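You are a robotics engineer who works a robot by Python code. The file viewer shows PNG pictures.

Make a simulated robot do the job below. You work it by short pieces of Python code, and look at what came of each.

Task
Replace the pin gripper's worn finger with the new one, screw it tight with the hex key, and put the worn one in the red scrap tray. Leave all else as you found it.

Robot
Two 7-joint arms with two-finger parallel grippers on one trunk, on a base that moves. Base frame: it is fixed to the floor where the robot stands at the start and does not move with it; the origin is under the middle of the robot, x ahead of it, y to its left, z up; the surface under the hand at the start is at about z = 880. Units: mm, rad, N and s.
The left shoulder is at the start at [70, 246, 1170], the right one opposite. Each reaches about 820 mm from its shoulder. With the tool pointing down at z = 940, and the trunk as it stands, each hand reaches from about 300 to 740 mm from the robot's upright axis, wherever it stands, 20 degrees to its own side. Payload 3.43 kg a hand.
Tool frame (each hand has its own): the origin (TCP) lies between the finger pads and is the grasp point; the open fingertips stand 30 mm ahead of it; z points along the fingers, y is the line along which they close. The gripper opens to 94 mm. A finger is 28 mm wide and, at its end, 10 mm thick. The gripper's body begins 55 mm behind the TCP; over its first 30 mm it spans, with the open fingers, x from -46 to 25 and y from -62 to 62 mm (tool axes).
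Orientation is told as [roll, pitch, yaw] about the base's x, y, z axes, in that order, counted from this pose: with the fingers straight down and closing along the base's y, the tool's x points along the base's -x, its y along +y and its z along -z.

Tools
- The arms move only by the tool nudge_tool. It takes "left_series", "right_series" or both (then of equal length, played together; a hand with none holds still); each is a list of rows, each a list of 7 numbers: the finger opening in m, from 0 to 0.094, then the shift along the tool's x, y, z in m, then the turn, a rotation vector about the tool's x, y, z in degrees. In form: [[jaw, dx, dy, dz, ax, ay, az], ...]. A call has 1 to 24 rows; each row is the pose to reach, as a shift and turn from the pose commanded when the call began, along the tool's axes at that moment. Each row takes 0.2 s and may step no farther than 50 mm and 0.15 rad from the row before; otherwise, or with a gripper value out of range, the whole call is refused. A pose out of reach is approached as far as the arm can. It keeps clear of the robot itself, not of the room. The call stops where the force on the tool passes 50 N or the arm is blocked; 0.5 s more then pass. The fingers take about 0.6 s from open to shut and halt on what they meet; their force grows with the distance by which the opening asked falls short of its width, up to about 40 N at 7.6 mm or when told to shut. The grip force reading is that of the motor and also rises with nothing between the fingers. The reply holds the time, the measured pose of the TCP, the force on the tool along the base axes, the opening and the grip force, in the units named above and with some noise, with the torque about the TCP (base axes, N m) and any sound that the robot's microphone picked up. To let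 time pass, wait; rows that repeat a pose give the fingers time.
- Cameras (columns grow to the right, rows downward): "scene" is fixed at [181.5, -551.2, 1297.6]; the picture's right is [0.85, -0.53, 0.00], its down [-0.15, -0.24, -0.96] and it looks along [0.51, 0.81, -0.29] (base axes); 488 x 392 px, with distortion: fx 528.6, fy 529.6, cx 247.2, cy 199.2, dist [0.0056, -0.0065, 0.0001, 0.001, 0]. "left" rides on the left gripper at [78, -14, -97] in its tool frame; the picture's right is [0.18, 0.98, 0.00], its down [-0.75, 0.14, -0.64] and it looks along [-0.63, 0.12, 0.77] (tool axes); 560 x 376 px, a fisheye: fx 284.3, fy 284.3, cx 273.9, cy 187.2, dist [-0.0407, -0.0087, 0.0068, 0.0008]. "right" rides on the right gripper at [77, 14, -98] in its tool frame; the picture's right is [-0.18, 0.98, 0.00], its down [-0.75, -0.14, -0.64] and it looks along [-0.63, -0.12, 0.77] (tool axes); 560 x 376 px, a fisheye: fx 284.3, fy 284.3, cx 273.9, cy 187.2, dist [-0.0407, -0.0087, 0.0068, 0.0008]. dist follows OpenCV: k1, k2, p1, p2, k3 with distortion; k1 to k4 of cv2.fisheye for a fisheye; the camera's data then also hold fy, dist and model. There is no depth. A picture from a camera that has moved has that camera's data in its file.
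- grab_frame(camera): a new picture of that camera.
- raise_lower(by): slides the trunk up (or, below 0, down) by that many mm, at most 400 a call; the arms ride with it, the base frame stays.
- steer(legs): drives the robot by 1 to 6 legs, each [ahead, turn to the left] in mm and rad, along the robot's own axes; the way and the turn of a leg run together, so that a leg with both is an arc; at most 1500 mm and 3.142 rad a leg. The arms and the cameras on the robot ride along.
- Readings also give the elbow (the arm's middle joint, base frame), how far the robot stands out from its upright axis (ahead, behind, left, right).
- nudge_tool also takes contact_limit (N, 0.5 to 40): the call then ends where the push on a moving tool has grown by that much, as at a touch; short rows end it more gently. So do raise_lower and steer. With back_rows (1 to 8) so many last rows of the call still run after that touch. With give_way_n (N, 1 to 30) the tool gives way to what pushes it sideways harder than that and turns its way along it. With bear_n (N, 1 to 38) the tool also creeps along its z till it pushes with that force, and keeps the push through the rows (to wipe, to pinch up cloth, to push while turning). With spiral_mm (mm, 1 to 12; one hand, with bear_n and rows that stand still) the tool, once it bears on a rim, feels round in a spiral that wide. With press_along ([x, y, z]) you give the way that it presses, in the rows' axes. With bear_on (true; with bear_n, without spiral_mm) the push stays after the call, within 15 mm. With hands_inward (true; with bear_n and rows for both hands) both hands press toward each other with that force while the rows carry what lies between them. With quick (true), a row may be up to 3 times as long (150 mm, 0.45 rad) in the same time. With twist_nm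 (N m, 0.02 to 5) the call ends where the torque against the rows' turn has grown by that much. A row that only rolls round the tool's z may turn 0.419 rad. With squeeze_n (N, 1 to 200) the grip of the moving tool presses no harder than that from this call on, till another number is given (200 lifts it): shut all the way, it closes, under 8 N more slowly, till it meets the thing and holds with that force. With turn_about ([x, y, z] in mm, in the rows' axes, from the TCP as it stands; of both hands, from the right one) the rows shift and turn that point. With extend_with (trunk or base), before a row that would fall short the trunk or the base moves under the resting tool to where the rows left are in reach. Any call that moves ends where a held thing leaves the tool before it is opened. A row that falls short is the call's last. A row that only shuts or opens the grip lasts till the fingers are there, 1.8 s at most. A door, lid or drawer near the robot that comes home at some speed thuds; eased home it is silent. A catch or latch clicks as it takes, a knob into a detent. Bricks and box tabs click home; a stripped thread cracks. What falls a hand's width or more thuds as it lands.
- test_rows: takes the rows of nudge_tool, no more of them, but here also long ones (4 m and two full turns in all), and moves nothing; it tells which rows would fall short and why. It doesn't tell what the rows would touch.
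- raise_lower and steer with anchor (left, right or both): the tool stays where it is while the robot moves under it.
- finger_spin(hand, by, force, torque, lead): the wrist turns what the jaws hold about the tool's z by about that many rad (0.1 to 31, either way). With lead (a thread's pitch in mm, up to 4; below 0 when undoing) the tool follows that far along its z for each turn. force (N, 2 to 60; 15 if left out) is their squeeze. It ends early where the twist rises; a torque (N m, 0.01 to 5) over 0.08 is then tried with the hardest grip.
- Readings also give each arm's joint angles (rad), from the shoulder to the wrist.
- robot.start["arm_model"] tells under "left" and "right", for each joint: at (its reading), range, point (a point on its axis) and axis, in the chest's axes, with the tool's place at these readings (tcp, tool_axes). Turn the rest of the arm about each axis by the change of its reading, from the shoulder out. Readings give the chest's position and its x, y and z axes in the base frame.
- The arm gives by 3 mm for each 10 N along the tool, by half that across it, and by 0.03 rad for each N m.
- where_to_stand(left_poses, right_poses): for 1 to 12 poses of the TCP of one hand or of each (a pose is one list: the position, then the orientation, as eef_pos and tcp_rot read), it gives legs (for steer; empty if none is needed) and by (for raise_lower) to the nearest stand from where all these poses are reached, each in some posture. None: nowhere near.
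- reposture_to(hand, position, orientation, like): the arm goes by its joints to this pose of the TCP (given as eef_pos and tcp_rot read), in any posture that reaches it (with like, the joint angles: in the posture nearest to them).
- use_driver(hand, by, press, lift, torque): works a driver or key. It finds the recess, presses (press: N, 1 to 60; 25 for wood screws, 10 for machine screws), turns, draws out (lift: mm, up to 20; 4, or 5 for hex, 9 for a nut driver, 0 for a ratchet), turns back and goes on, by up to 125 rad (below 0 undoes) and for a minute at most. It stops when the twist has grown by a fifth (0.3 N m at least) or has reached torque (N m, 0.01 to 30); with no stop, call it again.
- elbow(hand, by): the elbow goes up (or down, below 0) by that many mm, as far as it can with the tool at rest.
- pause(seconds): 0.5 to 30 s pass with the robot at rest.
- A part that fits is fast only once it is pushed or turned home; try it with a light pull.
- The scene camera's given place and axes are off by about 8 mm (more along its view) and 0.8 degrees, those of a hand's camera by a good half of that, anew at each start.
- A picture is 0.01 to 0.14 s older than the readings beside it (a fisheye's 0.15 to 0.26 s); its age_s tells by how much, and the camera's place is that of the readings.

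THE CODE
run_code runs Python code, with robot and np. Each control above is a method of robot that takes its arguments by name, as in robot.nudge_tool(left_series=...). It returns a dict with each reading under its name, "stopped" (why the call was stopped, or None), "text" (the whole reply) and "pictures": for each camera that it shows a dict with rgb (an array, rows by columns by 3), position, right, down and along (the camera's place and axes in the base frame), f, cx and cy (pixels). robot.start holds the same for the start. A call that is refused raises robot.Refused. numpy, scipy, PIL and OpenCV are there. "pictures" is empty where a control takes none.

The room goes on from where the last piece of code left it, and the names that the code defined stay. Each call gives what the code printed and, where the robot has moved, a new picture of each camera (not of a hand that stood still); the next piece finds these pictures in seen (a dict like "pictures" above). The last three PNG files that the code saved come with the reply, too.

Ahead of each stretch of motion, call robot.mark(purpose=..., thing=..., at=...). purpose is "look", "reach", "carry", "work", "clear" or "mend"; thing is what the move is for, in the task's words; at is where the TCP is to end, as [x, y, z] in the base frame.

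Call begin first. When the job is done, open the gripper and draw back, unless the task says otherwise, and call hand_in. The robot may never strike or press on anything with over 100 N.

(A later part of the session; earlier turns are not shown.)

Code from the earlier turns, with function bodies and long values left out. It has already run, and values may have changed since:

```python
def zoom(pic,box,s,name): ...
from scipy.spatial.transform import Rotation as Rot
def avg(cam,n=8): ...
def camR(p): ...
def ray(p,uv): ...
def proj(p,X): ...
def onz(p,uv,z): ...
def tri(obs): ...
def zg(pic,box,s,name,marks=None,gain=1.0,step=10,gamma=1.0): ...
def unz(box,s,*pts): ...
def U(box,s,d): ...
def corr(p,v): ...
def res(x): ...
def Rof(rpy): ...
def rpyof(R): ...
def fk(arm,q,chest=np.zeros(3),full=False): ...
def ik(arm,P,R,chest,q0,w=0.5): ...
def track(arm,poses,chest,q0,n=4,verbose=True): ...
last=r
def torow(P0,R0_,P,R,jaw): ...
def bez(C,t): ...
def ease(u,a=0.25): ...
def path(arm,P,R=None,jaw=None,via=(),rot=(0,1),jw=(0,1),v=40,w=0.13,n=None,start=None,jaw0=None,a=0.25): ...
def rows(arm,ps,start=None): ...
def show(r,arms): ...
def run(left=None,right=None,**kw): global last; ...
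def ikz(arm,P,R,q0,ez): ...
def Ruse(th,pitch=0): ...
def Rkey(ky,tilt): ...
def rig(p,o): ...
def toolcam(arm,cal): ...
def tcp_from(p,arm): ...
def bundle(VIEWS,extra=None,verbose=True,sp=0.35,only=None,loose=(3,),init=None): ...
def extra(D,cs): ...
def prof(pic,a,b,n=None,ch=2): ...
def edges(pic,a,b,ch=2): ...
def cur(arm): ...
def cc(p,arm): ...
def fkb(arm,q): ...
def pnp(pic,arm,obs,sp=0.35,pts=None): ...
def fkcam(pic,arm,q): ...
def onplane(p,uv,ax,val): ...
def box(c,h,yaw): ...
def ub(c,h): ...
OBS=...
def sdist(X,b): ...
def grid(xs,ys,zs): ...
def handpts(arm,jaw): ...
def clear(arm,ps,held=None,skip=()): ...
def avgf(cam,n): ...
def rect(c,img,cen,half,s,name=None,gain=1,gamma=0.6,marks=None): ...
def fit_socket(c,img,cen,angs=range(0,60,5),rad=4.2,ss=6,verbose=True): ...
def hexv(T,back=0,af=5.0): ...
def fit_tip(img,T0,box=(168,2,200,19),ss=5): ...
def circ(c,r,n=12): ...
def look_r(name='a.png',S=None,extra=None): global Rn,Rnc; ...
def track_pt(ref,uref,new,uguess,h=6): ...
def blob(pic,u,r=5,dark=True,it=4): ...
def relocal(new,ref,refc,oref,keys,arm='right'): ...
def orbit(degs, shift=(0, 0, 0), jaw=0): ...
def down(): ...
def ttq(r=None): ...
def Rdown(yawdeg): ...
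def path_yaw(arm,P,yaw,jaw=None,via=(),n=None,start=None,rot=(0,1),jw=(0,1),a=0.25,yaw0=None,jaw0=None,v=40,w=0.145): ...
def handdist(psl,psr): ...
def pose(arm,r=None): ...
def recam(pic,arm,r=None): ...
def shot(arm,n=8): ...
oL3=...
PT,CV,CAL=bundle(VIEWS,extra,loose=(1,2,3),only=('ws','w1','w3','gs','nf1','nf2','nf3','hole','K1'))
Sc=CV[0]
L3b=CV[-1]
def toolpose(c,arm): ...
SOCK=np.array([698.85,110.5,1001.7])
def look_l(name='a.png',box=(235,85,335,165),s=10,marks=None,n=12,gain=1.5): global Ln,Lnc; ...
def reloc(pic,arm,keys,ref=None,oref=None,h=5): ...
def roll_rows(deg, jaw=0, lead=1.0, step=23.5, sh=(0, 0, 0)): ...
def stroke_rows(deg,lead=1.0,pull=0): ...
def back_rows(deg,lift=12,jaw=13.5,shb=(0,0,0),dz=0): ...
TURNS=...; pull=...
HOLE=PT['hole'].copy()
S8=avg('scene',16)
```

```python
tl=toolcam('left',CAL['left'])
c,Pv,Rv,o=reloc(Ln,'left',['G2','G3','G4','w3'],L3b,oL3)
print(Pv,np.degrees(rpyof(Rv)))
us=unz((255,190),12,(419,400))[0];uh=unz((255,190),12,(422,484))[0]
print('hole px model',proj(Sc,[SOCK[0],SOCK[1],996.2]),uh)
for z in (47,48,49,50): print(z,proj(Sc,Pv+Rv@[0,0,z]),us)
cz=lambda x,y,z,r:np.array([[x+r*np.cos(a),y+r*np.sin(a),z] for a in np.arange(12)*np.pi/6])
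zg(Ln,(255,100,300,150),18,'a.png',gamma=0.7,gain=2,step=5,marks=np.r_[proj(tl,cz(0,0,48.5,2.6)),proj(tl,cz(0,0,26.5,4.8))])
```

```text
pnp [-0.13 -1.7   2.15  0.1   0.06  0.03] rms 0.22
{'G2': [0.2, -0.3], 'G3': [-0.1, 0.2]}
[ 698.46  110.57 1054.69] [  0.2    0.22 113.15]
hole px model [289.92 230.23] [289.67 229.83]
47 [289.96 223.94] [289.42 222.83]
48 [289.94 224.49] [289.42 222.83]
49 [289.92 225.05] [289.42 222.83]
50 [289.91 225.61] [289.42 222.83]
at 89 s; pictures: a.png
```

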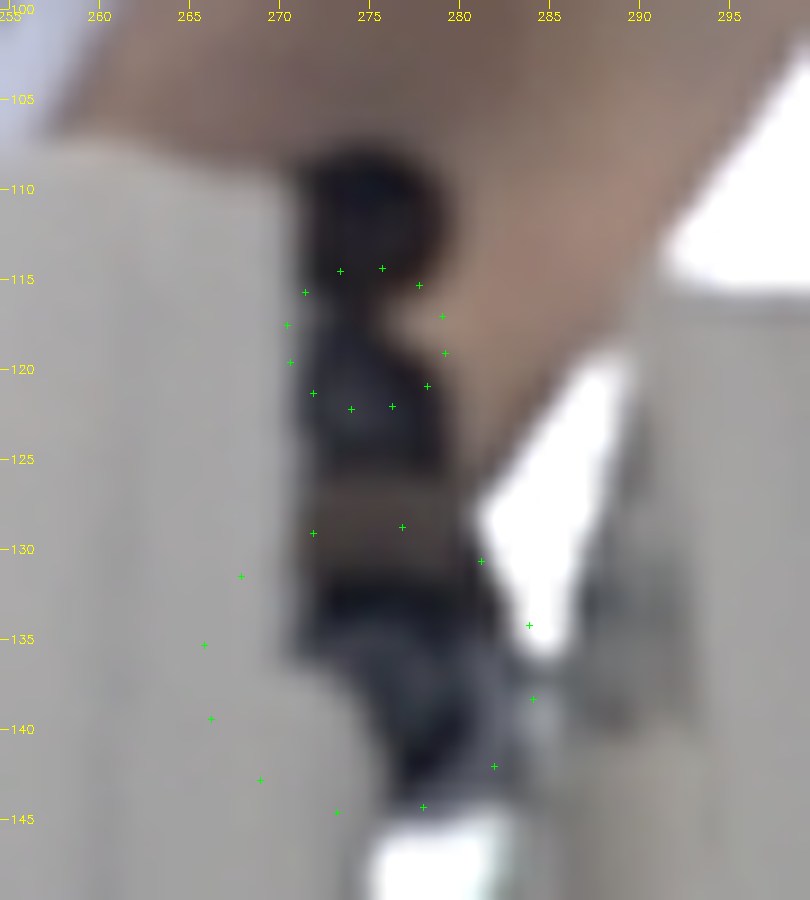

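```python
STIP=np.array([-0.8,0,47.5])
SCREWP=grid([-3,3],[-3,3],[47.5,35])
YB=70
Pt=HOLE+[0,0,4.5]-Rdown(YB)@STIP
ps=path_yaw('left',Pt,YB,jaw=0,via=[[695,40,1085],[668,-133,1060]],v=32)
print(len(ps),clear('left',ps,SCREWP),robot.test_rows(left_series=rows('left',ps))['text'])
print(handdist(ps,[pose('right')+(0,)]*len(ps)))
run(left=rows('left',ps)+rows('left',ps[-1:]))
look_l('a.png',box=(245,90,310,150),s=14,gain=1.6,marks=circ(HOLE,3))
S8=avg('scene',16);zg(S8,(350,300,410,375),12,'b.png',gamma=0.7,step=5)
```

```text
14 {'tip': (11.4, 'upr', 0), 'fing': (22.8, 'upr', 0), 'body': (77.0, 'upr', 0), 'cam': (135.5, 'upr', 0), 'held': (4.5, 'block', 13)} every row is in reach
[239. 228. 209. 180. 150. 120.  88.  60.  36.  30.  49.  56.  54.  54.]
t 92.3 stopped: None
left [667.3, -134.7, 958.1] [0.004, 0.0, 1.226] F [0.3, -0.3, -0.2] T [-0.03, 0.02, 0.01] w 8.5 gf 27.7 q [2.082, -0.342, 0.834, 1.159, -0.286, -1.285, 2.648]
  > left joints allow a turn about the tool's z of: [6.283, 0.0]
fk [ 669.14 -134.47  957.88] [ 0.3   0.09 70.17]
at 92 s; pictures: scene, left, a.png, b.png
```

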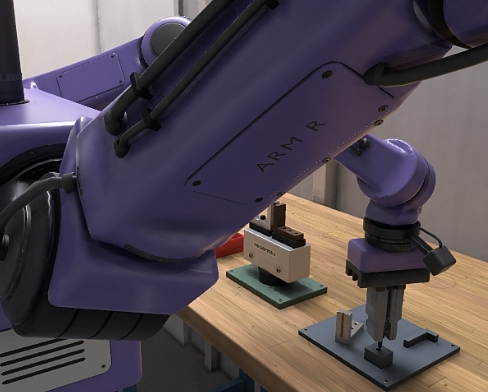

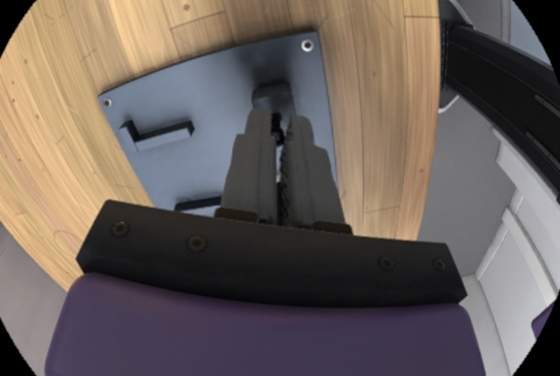

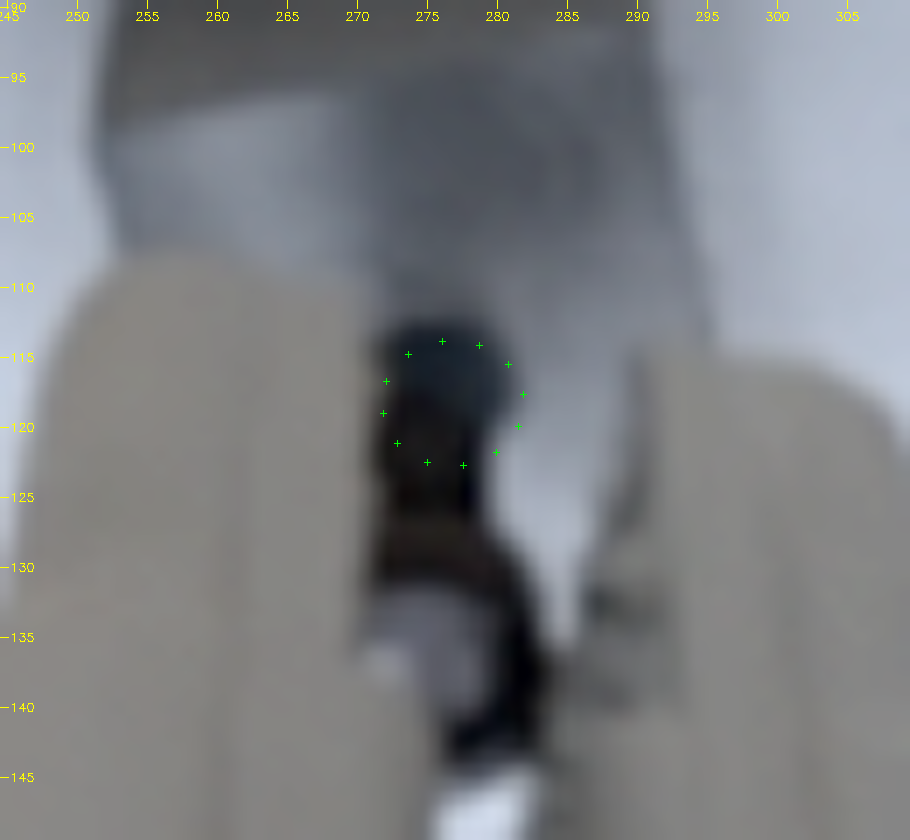

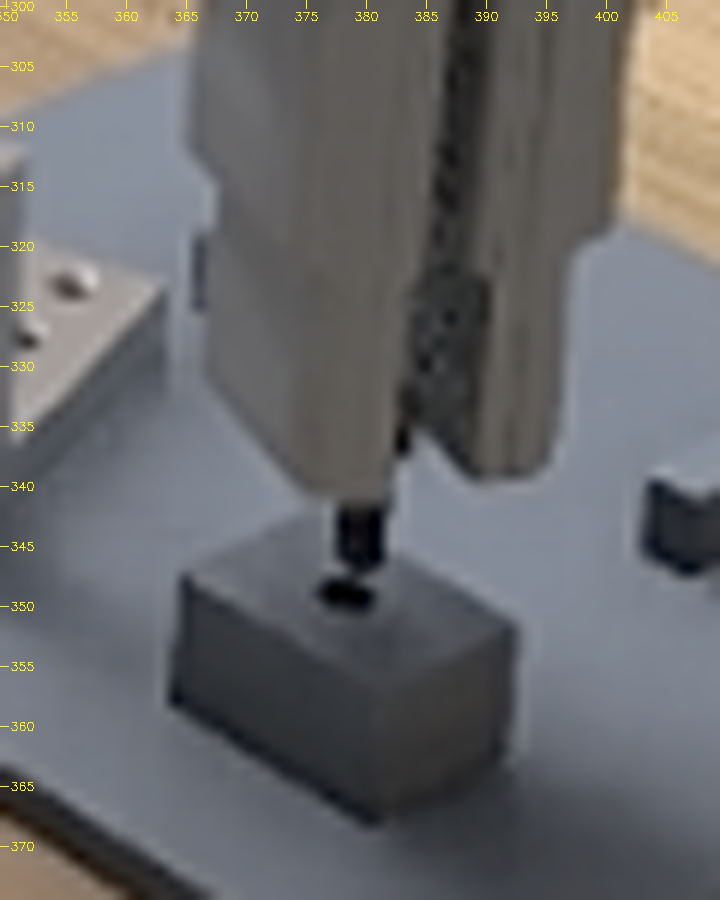

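```python
def reltri(X0,obs):
    # obs: (camera, pixel of the thing, pixel of the reference at X0); gives thing - reference
    return tri([(c,np.array(u)-np.array(ur)+proj(c,X0)) for c,u,ur in obs])
X,e=reltri(HOLE,[(Lnc,(274.4,120.8),(276.0,116.8)),(Sc,(379.3,345.8),(378.2,349.0))]);d=X-HOLE;print(d,e)
Pm,Rm=pose('left');st=(Pm,Rm)
sh=-d*[1,1,0]
ps=[(Pm+sh+[0,0,-z],Rm,0) for z in (0.5,1.5,2.5,3.5,4.5,5.5,6.5,8,10,12,14,16,17,18,19,20,21,22)]
run(left=rows('left',ps,st),contact_limit=2.5)
look_l('a.png',box=(245,90,310,150),s=14,gain=1.6,marks=circ(HOLE,3))
S8=avg('scene',16);zg(S8,(350,300,410,375),12,'b.png',gamma=0.7,step=5)
```

```text
[ 1.13 -0.13  4.78] [array([-0.2, -0.4]), array([-0.2, -0.1])]
t 96.5 stopped: stopped in row 18 (left hand): the force on the tool changed by as much as was asked; the commanded pose now lies on the row's line, as far along as the tool got
left [667.2, -133.6, 938.5] [0.004, 0.0, 1.226] F [0.5, -0.3, 0.2] T [-0.03, 0.02, 0.03] w 8.5 gf 28.0 q [2.054, -0.358, 0.806, 1.161, -0.302, -1.239, 2.634]
  > left joints allow a turn about the tool's z of: [6.283, 0.0]
  > stopped in row 18 (left hand): the force on the tool changed by as much as was asked; the commanded pose now lies on the row's line, as far along as the tool got
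fk [ 667.35 -134.23  938.27] [ 0.34  0.14 70.12]
at 97 s; pictures: scene, left, a.png, b.png
```

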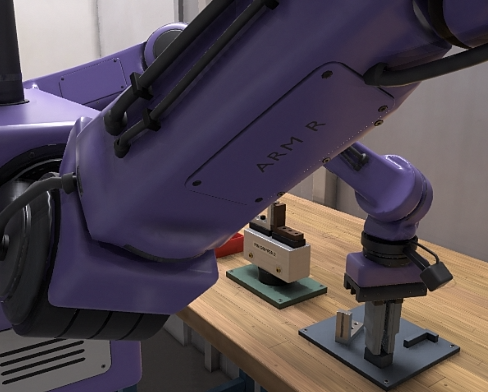

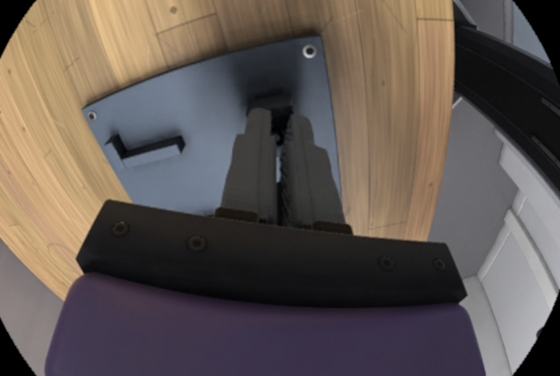

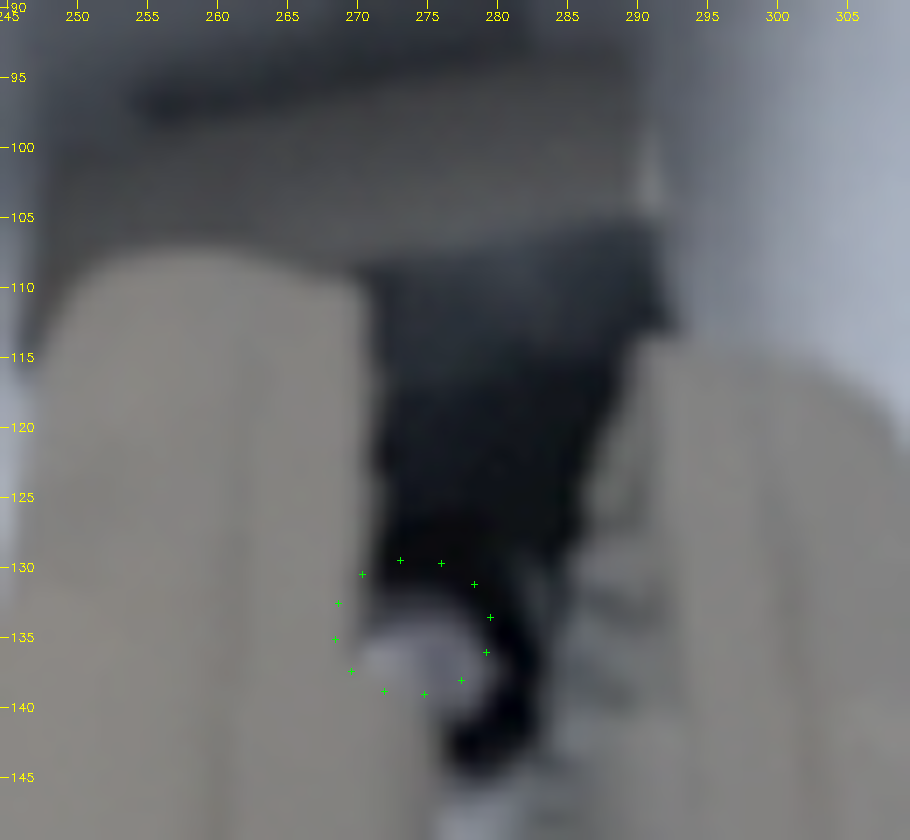

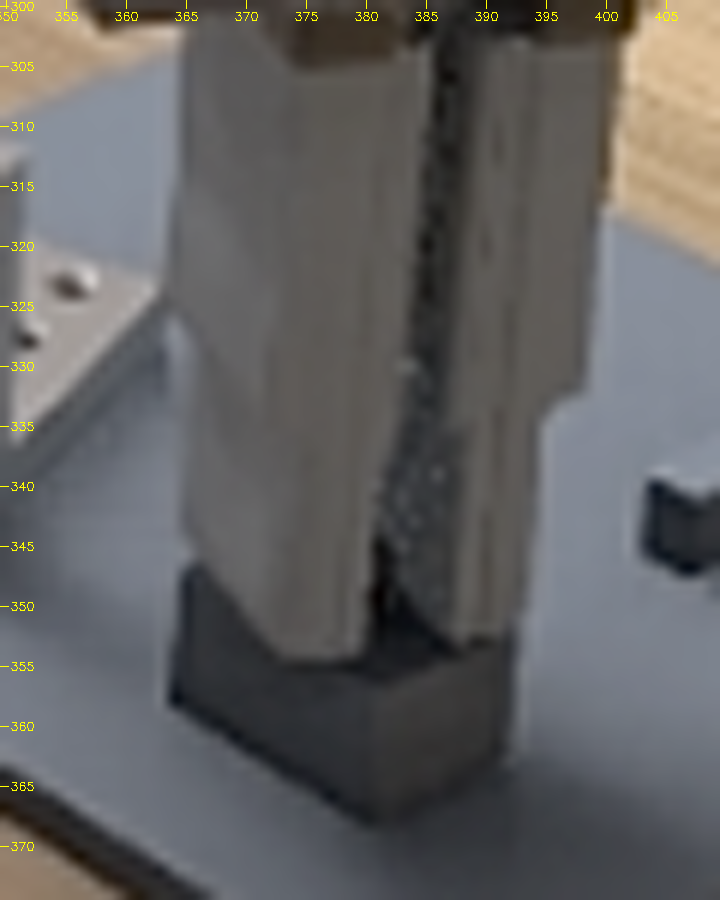

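```python
PPARK,RPARK=pose('left');QPARK=dict(last)
uy=np.arctan2(-(PT['gs']-PT['ws'])[0],(PT['gs']-PT['ws'])[1]);print(np.degrees(uy),np.linalg.norm((PT['gs']-PT['ws'])[:2]),[np.degrees(np.arctan2(-(PT[a]-PT[b])[0],(PT[a]-PT[b])[1])) for a,b in (('G1','G4'),('G2','G3'),('w1','w3'))])
UYD=3.3;RU=Rot.from_rotvec([0,0,np.radians(UYD)]).as_matrix()
GW=SOCK+RU@np.array([0,24.8,0]);GW[2]=1040
ps=[(PPARK,RPARK,15)]+path_yaw('left',GW,90+UYD,jaw=34,jaw0=15,via=[PPARK+[0,0,90],[680,-20,1085],GW+RU@np.array([0,-35,25])],jw=(0.15,0.7),v=32)
print(len(ps),clear('left',ps[1:]),robot.test_rows(left_series=rows('left',ps))['text'])
print(handdist(ps,[pose('right')+(0,)]*len(ps)))
for p in ps: print(np.round(p[0]),round(p[2]))
```

```text
3.5779470909631965 76.3035784936295 [np.float64(3.2200679327413297), np.float64(3.2986975522383872), np.float64(2.562271561506368)]
17 {'tip': (5.4, 'block', 0), 'fing': (6.8, 'upr', 15), 'body': (58.4, 'upr', 15), 'cam': (107.0, 'upr', 15)} every row is in reach
[ 54.  54.  55.  59.  51.  41.  55.  80. 108. 137. 168. 197. 224. 244.
 255. 261. 262.]
[ 667. -134.  938.] 15
[ 667. -134.  942.] 15
[ 667. -133.  953.] 15
[ 668. -129.  970.] 15
[ 669. -117.  992.] 16
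[ 672.  -98. 1014.] 18
[ 675.  -74. 1031.] 21
[ 678.  -46. 1045.] 24
[ 682.  -16. 1054.] 27
[ 686.   15. 1059.] 30
[ 690.   46. 1061.] 33
[ 693.   74. 1059.] 34
[ 696.   99. 1055.] 34
[ 697.  118. 1049.] 34
[ 698.  129. 1044.] 34
[ 697.  134. 1041.] 34
[ 697.  135. 1040.] 34
at 97 s; pictures: scene
```

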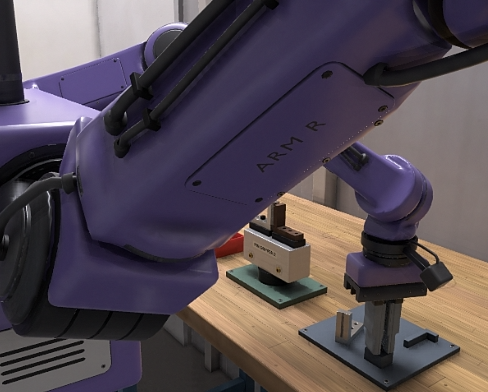

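```python
robot.mark(purpose='reach',thing='worn finger',at=[float(v) for v in GW])
run(left=rows('left',ps)+rows('left',ps[-1:]))
look_l('a.png',box=(190,20,370,200),s=5,gain=1.3,marks=[PT['w1'],PT['w3'],[SOCK[0],SOCK[1],996.2]])
S8=avg('scene',16);zg(S8,(250,180,400,375),5,'b.png',gamma=0.7)
```

```text
t 100.5 stopped: None
left [696.6, 135.7, 1038.8] [-0.006, 0.005, 1.623] F [0.5, 0.9, 0.4] T [-0.04, 0.0, 0.01] w 33.9 gf 0.0 q [2.487, 0.316, 0.572, 1.744, -0.337, -1.218, 2.672]
  > left joints allow a turn about the tool's z of: [6.283, -1.047]
fk [ 697.76  136.07 1039.12] [-0.39  0.2  93.07]
at 101 s; pictures: scene, left, a.png, b.png
```

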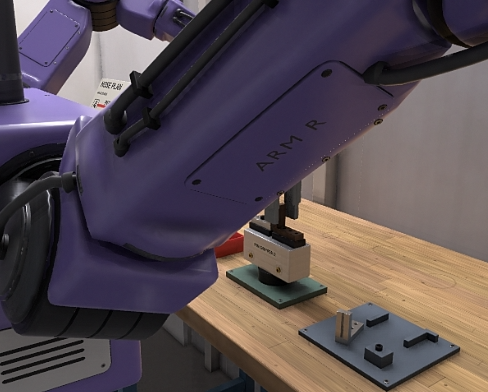

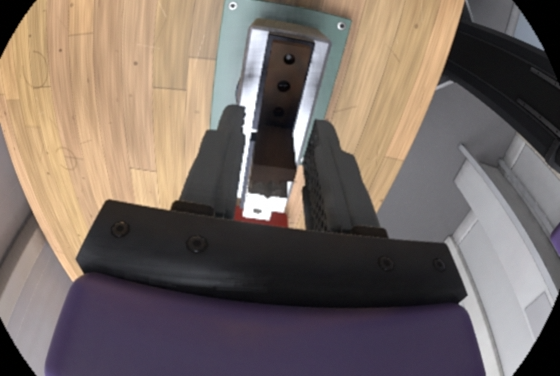

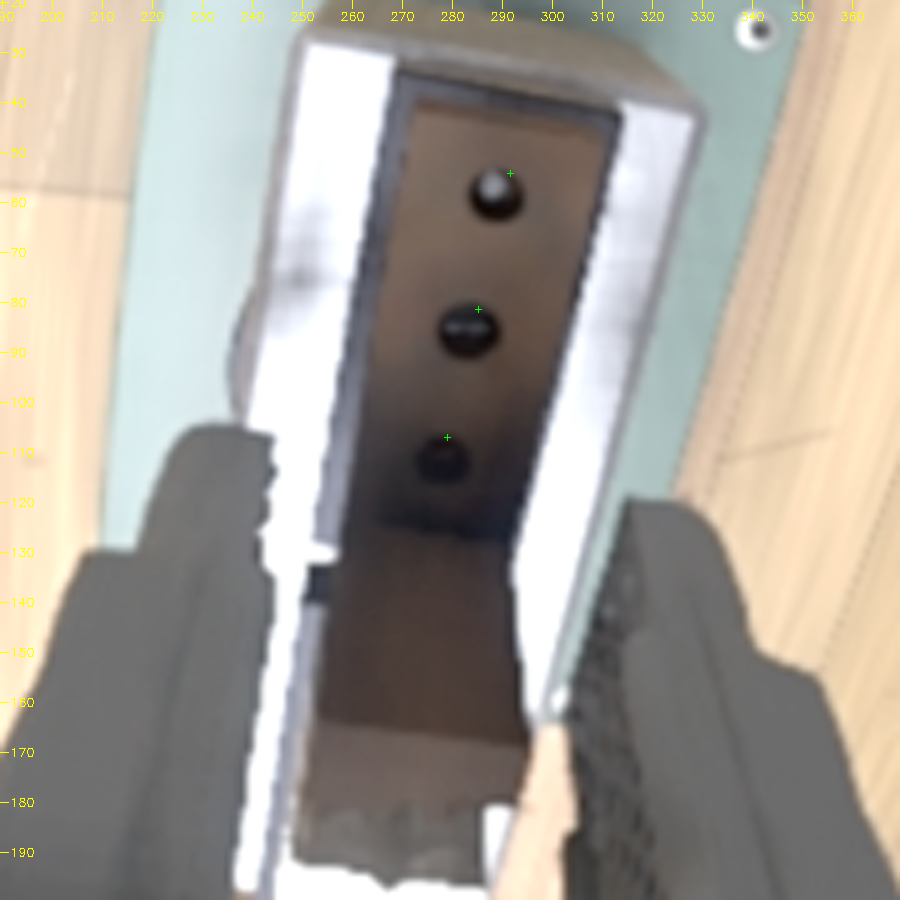

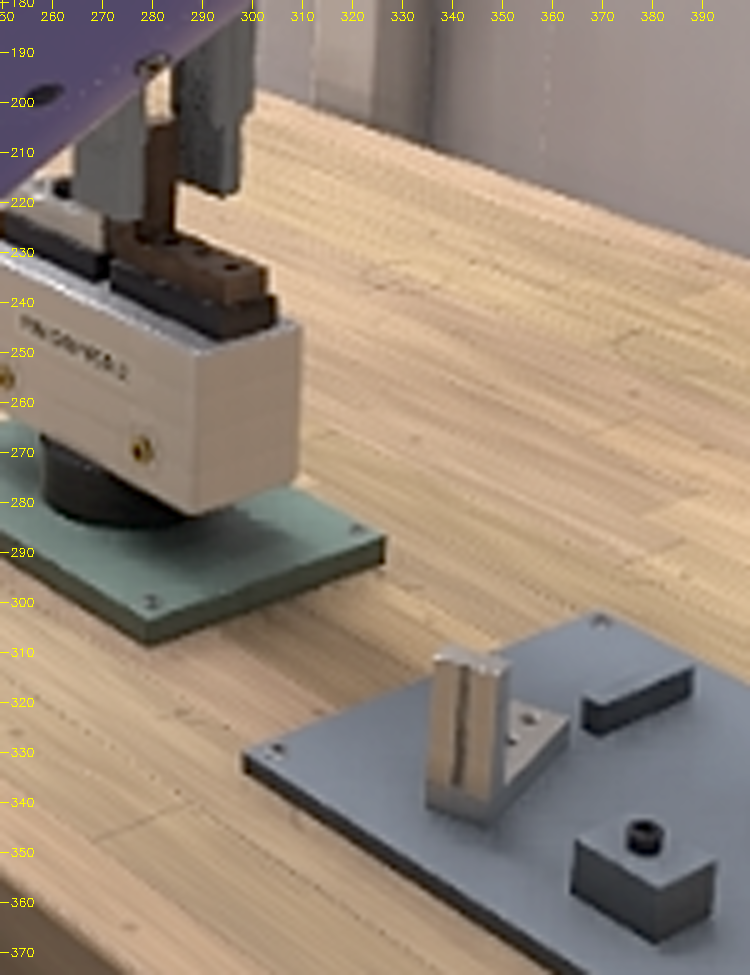

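```python
PT['w2']=np.array([SOCK[0],SOCK[1],996.25])
zg(Ln,(215,0,360,130),8,'a.png',gamma=0.7,step=10)
oW={**U((190,20),5,dict(w3=(496,194),w2=(469,331),w1=(442,459),G4=(757,31))),'G3':blob(Ln,(233,6),2.5)}
print(oW)
LW0=Ln
c,Pv,Rv=pnp(Ln,'left',oW);print(Pv,np.degrees(rpyof(Rv)),{k:np.round(proj(c,PT[k])-oW[k],1).tolist() for k in oW})
print('want',GW,'err in tool',Rv.T@(GW-Pv))
print([Rv.T@(PT[k]-Pv) for k in('w1','w2','w3')])
print([RU.T@(onz(c,u,1036.7)-SOCK) for u in unz((190,20),5,(305,724),(530,748),(300,830),(510,812),(293,865),(490,885))])
print([RU.T@(onz(c,u,996.2)-SOCK) for u in unz((190,20),5,(415,98),(607,130),(345,515),(512,540))])
```

```text
{'w3': array([288.7,  58.3]), 'w2': array([283.3,  85.7]), 'w1': array([277.9, 111.3]), 'G4': array([340.9,  25.7]), 'G3': array([232.23,   5.34])}
pnp [ 0.84 -1.87 -1.4   0.03 -0.02  0.27] rms 0.36
[ 697.52  133.56 1038.97] [-0.24  0.26 92.85] {'w3': [0.6, 0.2], 'w2': [-0.1, -0.1], 'w1': [-0.7, -0.3], 'G4': [0.4, 0.2], 'G3': [-0.2, 0.0]}
want [ 697.42  135.26 1040.  ] err in tool [-1.69  0.01 -1.04]
[array([ 7.48, -0.15, 42.75]), array([22.91, -0.01, 42.83]), array([38.47,  0.  , 42.89])]
[array([10.81, 25.36, 35.  ]), array([-9.51, 24.27, 35.  ]), array([ 9.67, 37.55, 35.  ]), array([-9.34, 31.8 , 35.  ]), array([ 9.78, 42.  , 35.  ]), array([-9.42, 41.01, 35.  ])]
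[array([ 10.18, -24.33,  -5.5 ]), array([ -9.34, -24.89,  -5.5 ]), array([ 9.3 , 24.41, -5.5 ]), array([-9.89, 24.09, -5.5 ])]
at 101 s; pictures: a.png
```

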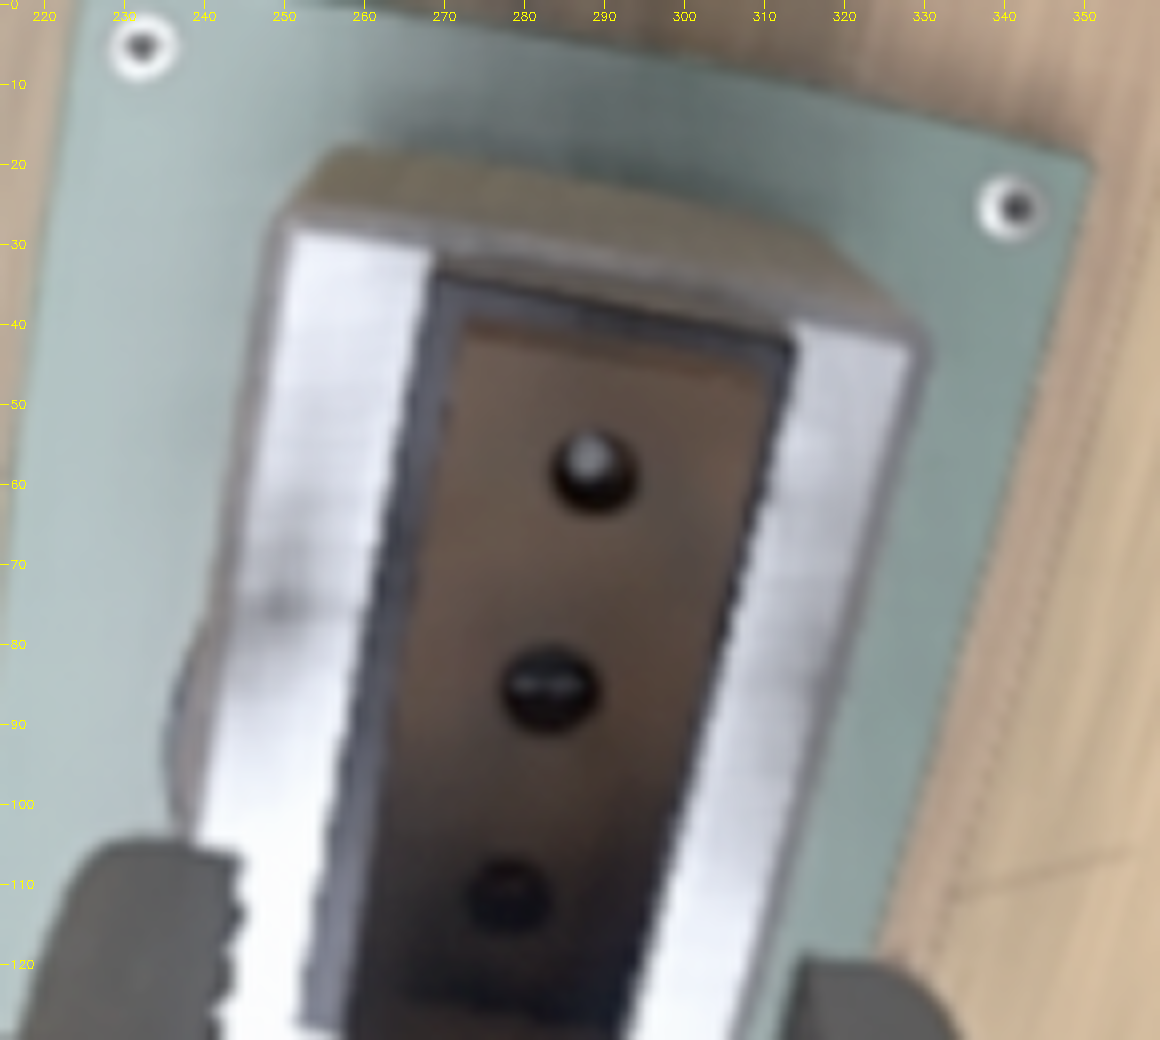

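```python
run(left=[[0,0,0,0,0,0,0]]*2,squeeze_n=35)
LW1=shot('left',16);PW1=pose('left');RW1=dict(last)
TRAY=np.array([682.8,375.3,885.0])
robot.mark(purpose='carry',thing='worn finger',at=[683,385,937])
run(left=[[0,0,0,-z/1000,0,0,0] for z in (1,2.5,4.5,7,10,13,16)],contact_limit=12)
look_l('a.png',box=(215,0,360,130),s=8,gain=1.2)
LW2=Ln
S8=avg('scene',16);zg(S8,(250,180,330,260),11,'b.png',gamma=0.6)
```

```text
t 101.7 stopped: None
left [695.7, 137.5, 1038.7] [-0.007, 0.001, 1.627] F [-0.1, 2.5, 0.1] T [0.05, -0.04, 0.05] w 19.6 gf 31.6 q [2.491, 0.314, 0.571, 1.745, -0.335, -1.218, 2.674]
  > left_mean force: [0.29, 0.78, 0.07]
  > right_mean force: [-0.1, 0.13, -0.19]
  > left joints allow a turn about the tool's z of: [6.283, -1.047]
t 103.9 stopped: None
left [696.1, 135.2, 1055.8] [-0.006, 0.002, 1.625] F [-0.3, -0.4, -0.7] T [0.02, 0.01, 0.01] w 19.6 gf 31.7 q [2.515, 0.323, 0.586, 1.733, -0.304, -1.271, 2.683]
  > left joints allow a turn about the tool's z of: [6.283, -0.873]
fk [ 697.28  135.3  1057.41] [-0.37  0.13 93.08]
at 104 s; pictures: scene, left, a.png, b.png
```

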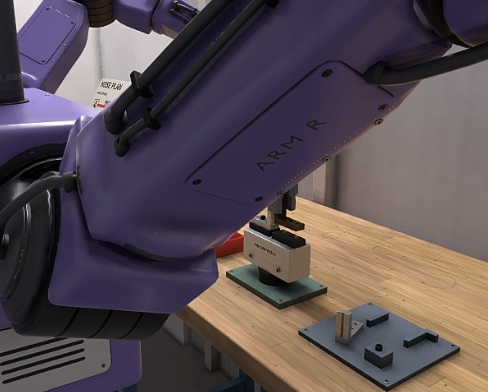

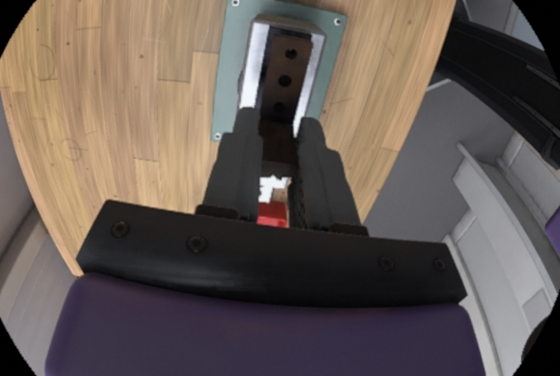

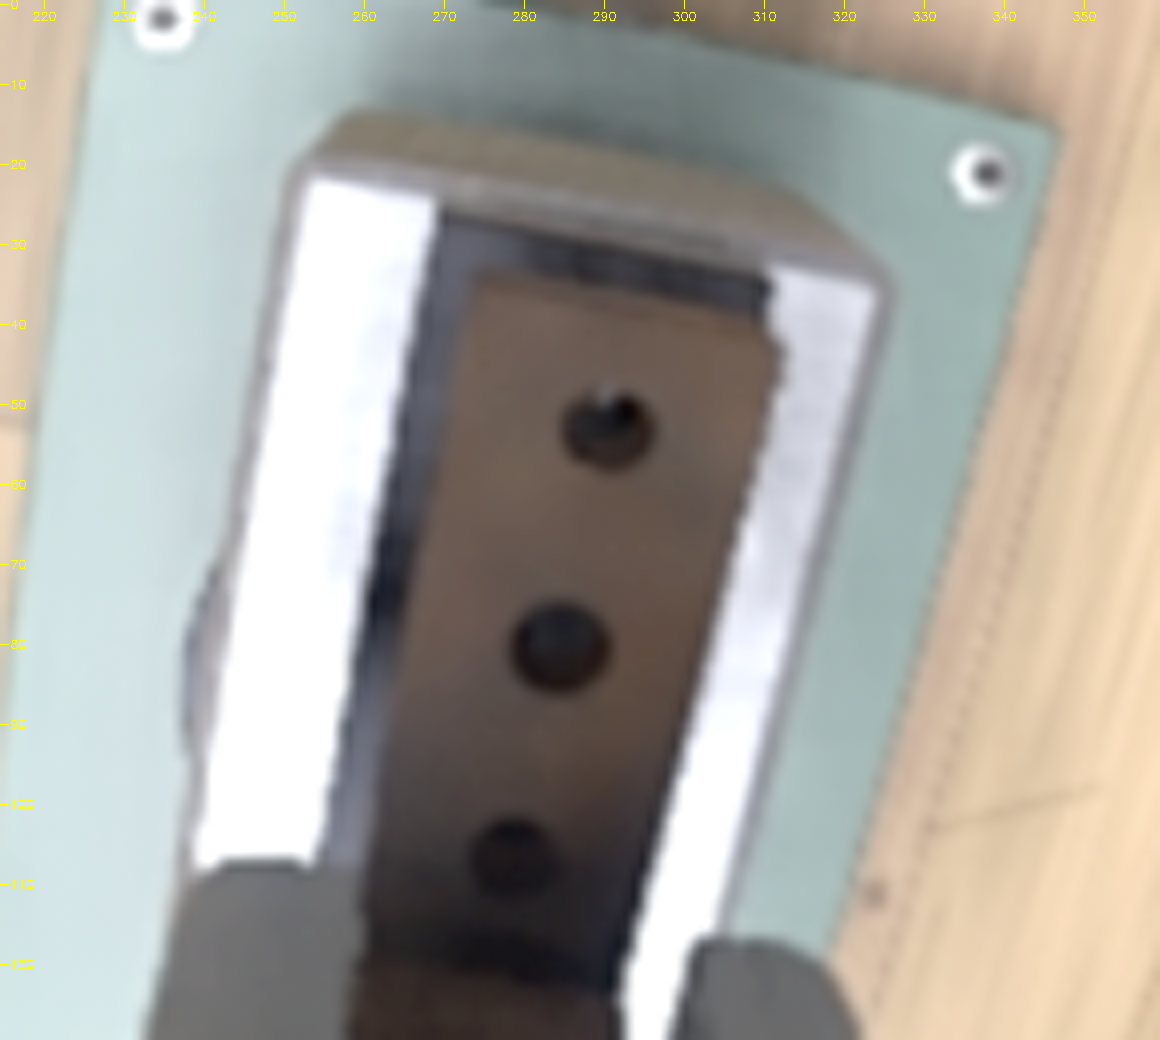

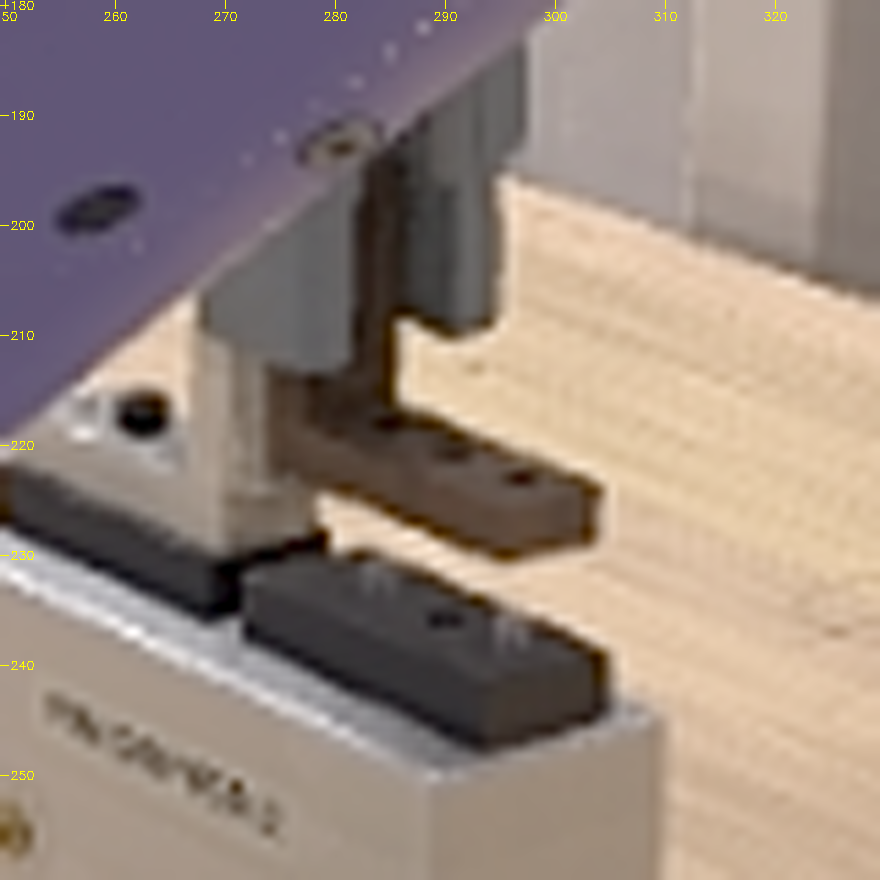

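```python
FINP=np.r_[grid([-10,10,30,50],[-10,10],[51,43]),grid([-10,0],[-10,10],[2,25])]
YT=-35
Pt=TRAY+[0,0,51+9]-Rdown(YT)@np.array([20,0,0])
P0,_=pose('left')
ps=path_yaw('left',Pt,YT,jaw=0,via=[P0+[0,-5,150],[690,330,1170],Pt+[0,0,120]],rot=(0.12,0.9),v=40,a=0.2)
OB2=dict(OBS);OBS['upr']=ub([0,46.5,1016],[10.5,5.5,20.6]);OBS['jaws']=ub([0,38,984],[13,64,8]);OBS['gfoot']=ub([0,76,997],[10.5,25,5])
print(len(ps),clear('left',ps,FINP,skip=('tray',)),robot.test_rows(left_series=rows('left',ps))['text'])
for p in ps: print(np.round(p[0]),end=' ')
```

```text
Traceback (most recent call last):
  File "code58", line 8, in <module>
    print(len(ps),clear('left',ps,FINP,skip=('tray',)),robot.test_rows(left_series=rows('left',ps))['text'])
                                                       ~~~~~~~~~~~~~~~^^^^^^^^^^^^^^^^^^^^^^^^^^^^^
Refused: the rows must be a list of 1 to 24 entries
at 104 s; pictures: none, as the robot has not moved
```

```python
YT=-20
Pt=TRAY+[0,0,51+9]-Rdown(YT)@np.array([20,0,0])
ps=path_yaw('left',Pt,YT,jaw=0,via=[P0+[0,-5,150],[690,330,1170],Pt+[0,0,120]],rot=(0.1,0.95),v=44,a=0.2)
print(len(ps),clear('left',ps,FINP,skip=('tray',)),robot.test_rows(left_series=rows('left',ps))['text'])
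for p in ps: print(np.round(p[0]),round(sdist(p[0]+FINP@p[1].T,OBS['upr']).min(),1),end=' | ')
```

```text
21 {'tip': (3.3, 'upr', 0), 'fing': (24.1, 'upr', 0), 'body': (79.9, 'upr', 0), 'cam': (134.0, 'upr', 0), 'held': (4.6, 'upr', 2)} every row is in reach
[ 697.  135. 1062.] 6.3 | [ 697.  136. 1074.] 5.9 | [ 697.  139. 1091.] 4.6 | [ 697.  147. 1112.] 24.0 | [ 696.  161. 1130.] 42.2 | [ 696.  180. 1142.] 54.5 | [ 696.  201. 1148.] 60.6 | [ 696.  224. 1149.] 63.4 | [ 696.  247. 1145.] 71.1 | [ 696.  269. 1137.] 84.3 | [ 696.  290. 1126.] 101.4 | [ 697.  309. 1110.] 120.8 | [ 697.  326. 1092.] 141.3 | [ 698.  340. 1072.] 161.6 | [ 699.  351. 1049.] 177.9 | [ 700.  359. 1024.] 185.9 | [701. 365. 998.] 190.1 | [701. 367. 975.] 193.1 | [702. 368. 959.] 196.4 | [702. 368. 948.] 198.8 | [702. 368. 945.] 199.7 |
at 104 s; pictures: scene
```

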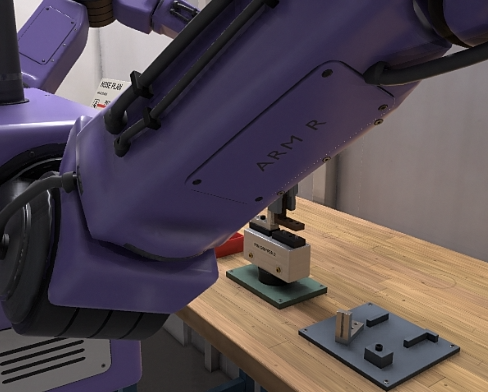

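```python
ps=path_yaw('left',Pt,YT,jaw=0,via=[P0+[0,-35,150],[690,330,1170],Pt+[0,0,120]],rot=(0.12,0.95),v=44,a=0.2)
print(len(ps),[round(sdist(p[0]+FINP@p[1].T,OBS['upr']).min(),1) for p in ps[:5]])
run(left=rows('left',ps))
run(left=[[0,0,0,z/1000,0,0,0] for z in (2,4,5.5,7,8,9,10,11,12,13,14,15,16)],contact_limit=2.5)
look_l('a.png',box=(150,0,420,220),s=4,gain=1.0)
```

```text
21 [np.float64(7.1), np.float64(9.0), np.float64(9.8), np.float64(24.4), np.float64(42.2)]
t 108.4 stopped: None
left [700.6, 369.9, 942.4] [-0.002, 0.005, -0.344] F [0.5, -0.3, -1.4] T [-0.02, 0.0, -0.01] w 19.6 gf 31.1 q [2.096, 1.114, 0.813, 1.712, -0.935, -1.515, 0.585]
  > left joints allow a turn about the tool's z of: [3.665, -3.84]
t 110.3 stopped: stopped in row 7 (left hand): the force on the tool changed by as much as was asked; the commanded pose now lies on the row's line, as far along as the tool got
left [699.5, 368.4, 936.3] [-0.002, 0.005, -0.344] F [1.8, 0.2, 0.8] T [0.01, 0.02, -0.01] w 19.6 gf 32.2 q [2.084, 1.105, 0.808, 1.707, -0.946, -1.494, 0.579]
  > left joints allow a turn about the tool's z of: [3.665, -3.84]
  > stopped in row 7 (left hand): the force on the tool changed by as much as was asked; the commanded pose now lies on the row's line, as far along as the tool got
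fk [701.24 369.82 936.92] [  0.     0.27 -19.77]
at 110 s; pictures: scene, left, a.png
```

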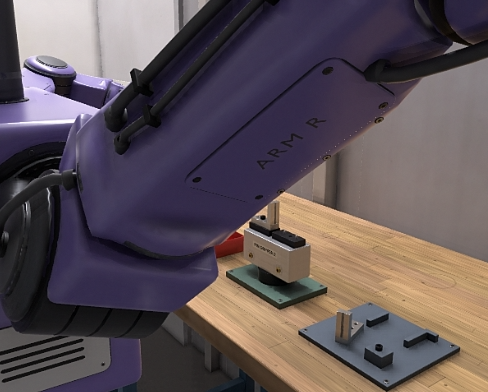

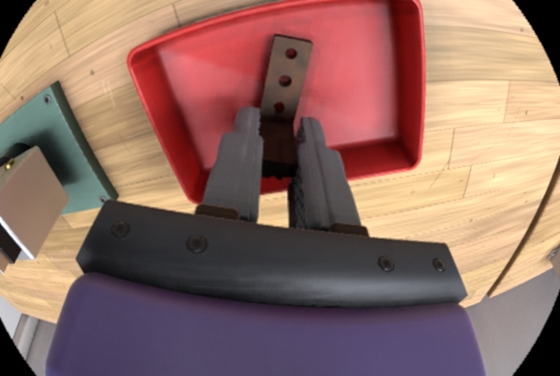

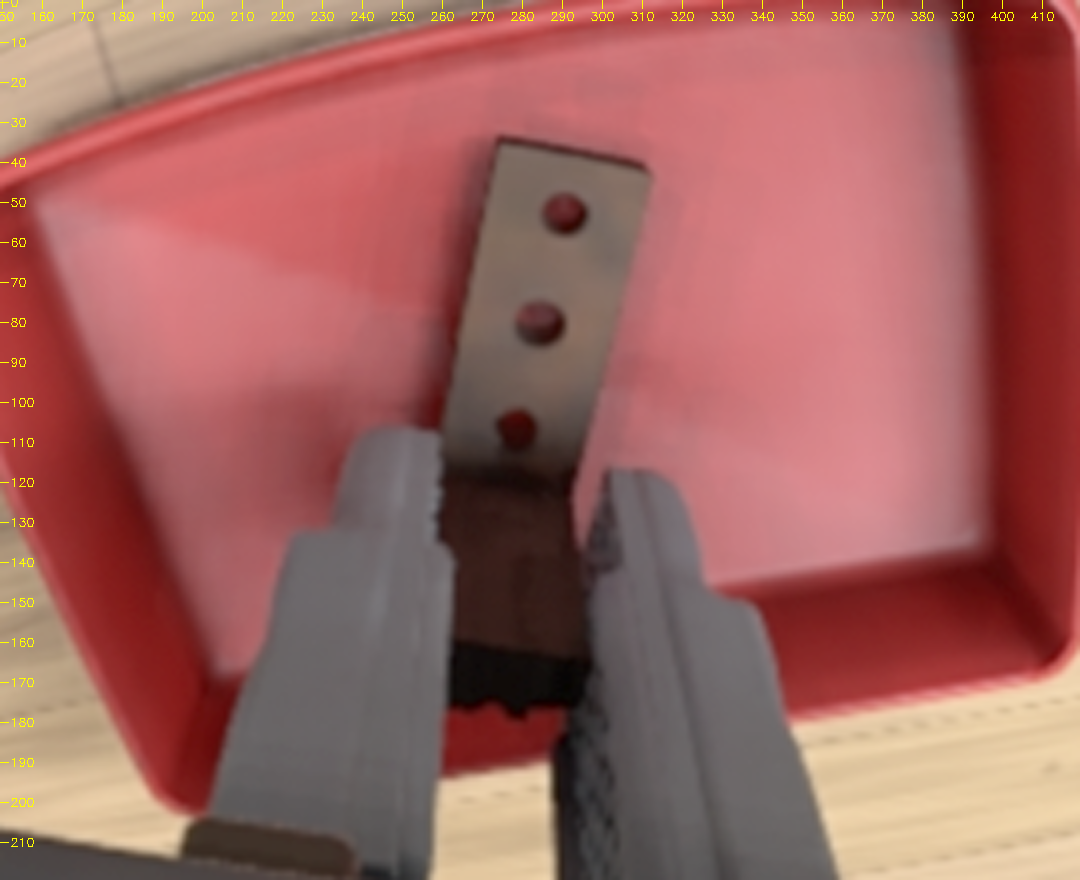

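```python
dn=PT['nf3']-PT['nf1'];NY=np.degrees(np.arctan2(dn[1],dn[0]));dn=np.array([np.cos(np.radians(NY)),np.sin(np.radians(NY)),0]);print(NY)
GN=PT['nf2']-23.5*dn+[0,0,42.8]
P0,R0_=pose('left')
ps=[(P0,R0_,32)]+path_yaw('left',GN,NY-180,jaw=34,jaw0=32,via=[P0+[0,0,200],[670,150,1190],GN+[0,0,210]],rot=(0.1,0.9),v=46,a=0.18)
OBS['worn']=box([P0[0],P0[1],910],[10,10,25],np.radians(-20))
print(len(ps),clear('left',ps[3:],skip=('worn',)),robot.test_rows(left_series=rows('left',ps[:24]))['text'])
print(handdist(ps,[pose('right')+(0,)]*len(ps)))
for p in ps: print(np.round(p[0]),round(np.degrees(rpyof(p[1])[2])),end=' | ')
```

```text
22.517461150592712
27 {'tip': (5.5, 'nfu', 21), 'fing': (6.3, 'nfu', 23), 'body': (58.1, 'nfu', 23), 'cam': (95.0, 'jaws', 23)} every row is in reach
[536. 536. 535. 533. 527. 518. 502. 484. 466. 443. 417. 391. 365. 334.
 300. 268. 238. 208. 179. 154. 136. 125. 125. 130. 128. 128. 128.]
[701. 370. 937.] -20 | [701. 370. 941.] -20 | [701. 369. 953.] -20 | [701. 367. 971.] -20 | [700. 362. 996.] -20 | [ 699.  351. 1023.] -24 | [ 697.  335. 1049.] -32 | [ 694.  316. 1072.] -40 | [ 692.  293. 1091.] -48 | [ 689.  268. 1106.] -56 | [ 686.  240. 1119.] -64 | [ 683.  211. 1128.] -72 | [ 681.  181. 1133.] -81 | [ 678.  150. 1136.] -89 | [ 675.  119. 1135.] -97 | [ 673.   88. 1130.] -105 | [ 671.   59. 1123.] -113 | [ 669.   32. 1112.] -121 | [ 667.    6. 1097.] -129 | [ 666.  -17. 1079.] -137 | [ 665.  -36. 1057.] -145 | [ 664.  -52. 1030.] -153 | [ 664.  -63. 1002.] -157 | [664. -68. 977.] -157 | [664. -70. 957.] -157 | [664. -71. 945.] -157 | [664. -71. 941.] -157 |
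at 110 s; pictures: scene
```

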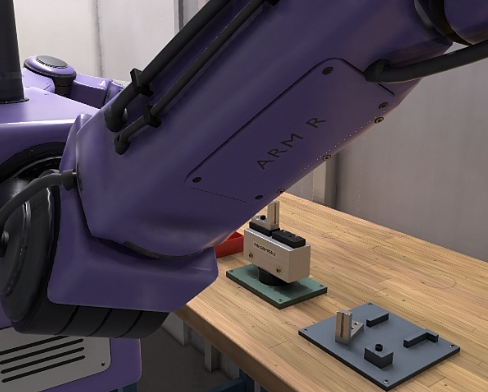

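```python
GN1=GN+[0,0,36]
ps=[(P0,R0_,32)]+path_yaw('left',GN1,NY-180,jaw=34,jaw0=32,via=[P0+[0,0,200],[670,150,1180],GN+[0,0,200]],rot=(0.09,0.95),n=23,a=0.18)
print(max(np.linalg.norm(b[0]-a_[0]) for a_,b in zip(ps,ps[1:])),max(Rot.from_matrix(b[1]@a_[1].T).magnitude() for a_,b in zip(ps,ps[1:])),clear('left',ps[3:],skip=('worn',)))
robot.mark(purpose='reach',thing='new finger',at=[float(v) for v in GN])
run(left=rows('left',ps))
import time;time.sleep(0.5)
look_l('a.png',box=(200,0,380,170),s=6,gain=1.0,marks=[PT[k] for k in('nf1','nf2','nf3','nfa','nfb')])
print(Ln['age_s'])
```

```text
35.146412126355614 0.14818454379805618 {'tip': (10.8, 'nfu', 20), 'fing': (38.5, 'nfu', 20), 'body': (92.8, 'gfoot', 0), 'cam': (112.3, 'jaws', 20)}
t 115.8 stopped: None
left [662.2, -70.8, 977.5] [0.001, 0.004, -2.748] F [0.2, 0.4, -0.6] T [-0.02, 0.01, 0.01] w 33.8 gf 0.0 q [1.705, 0.106, 1.419, 1.452, -0.888, -1.745, -0.878]
  > left joints allow a turn about the tool's z of: [2.618, -4.189]
fk [661.8  -71.14 977.56] [   0.08    0.24 -157.46]
0.232
at 116 s; pictures: scene, left, a.png
```

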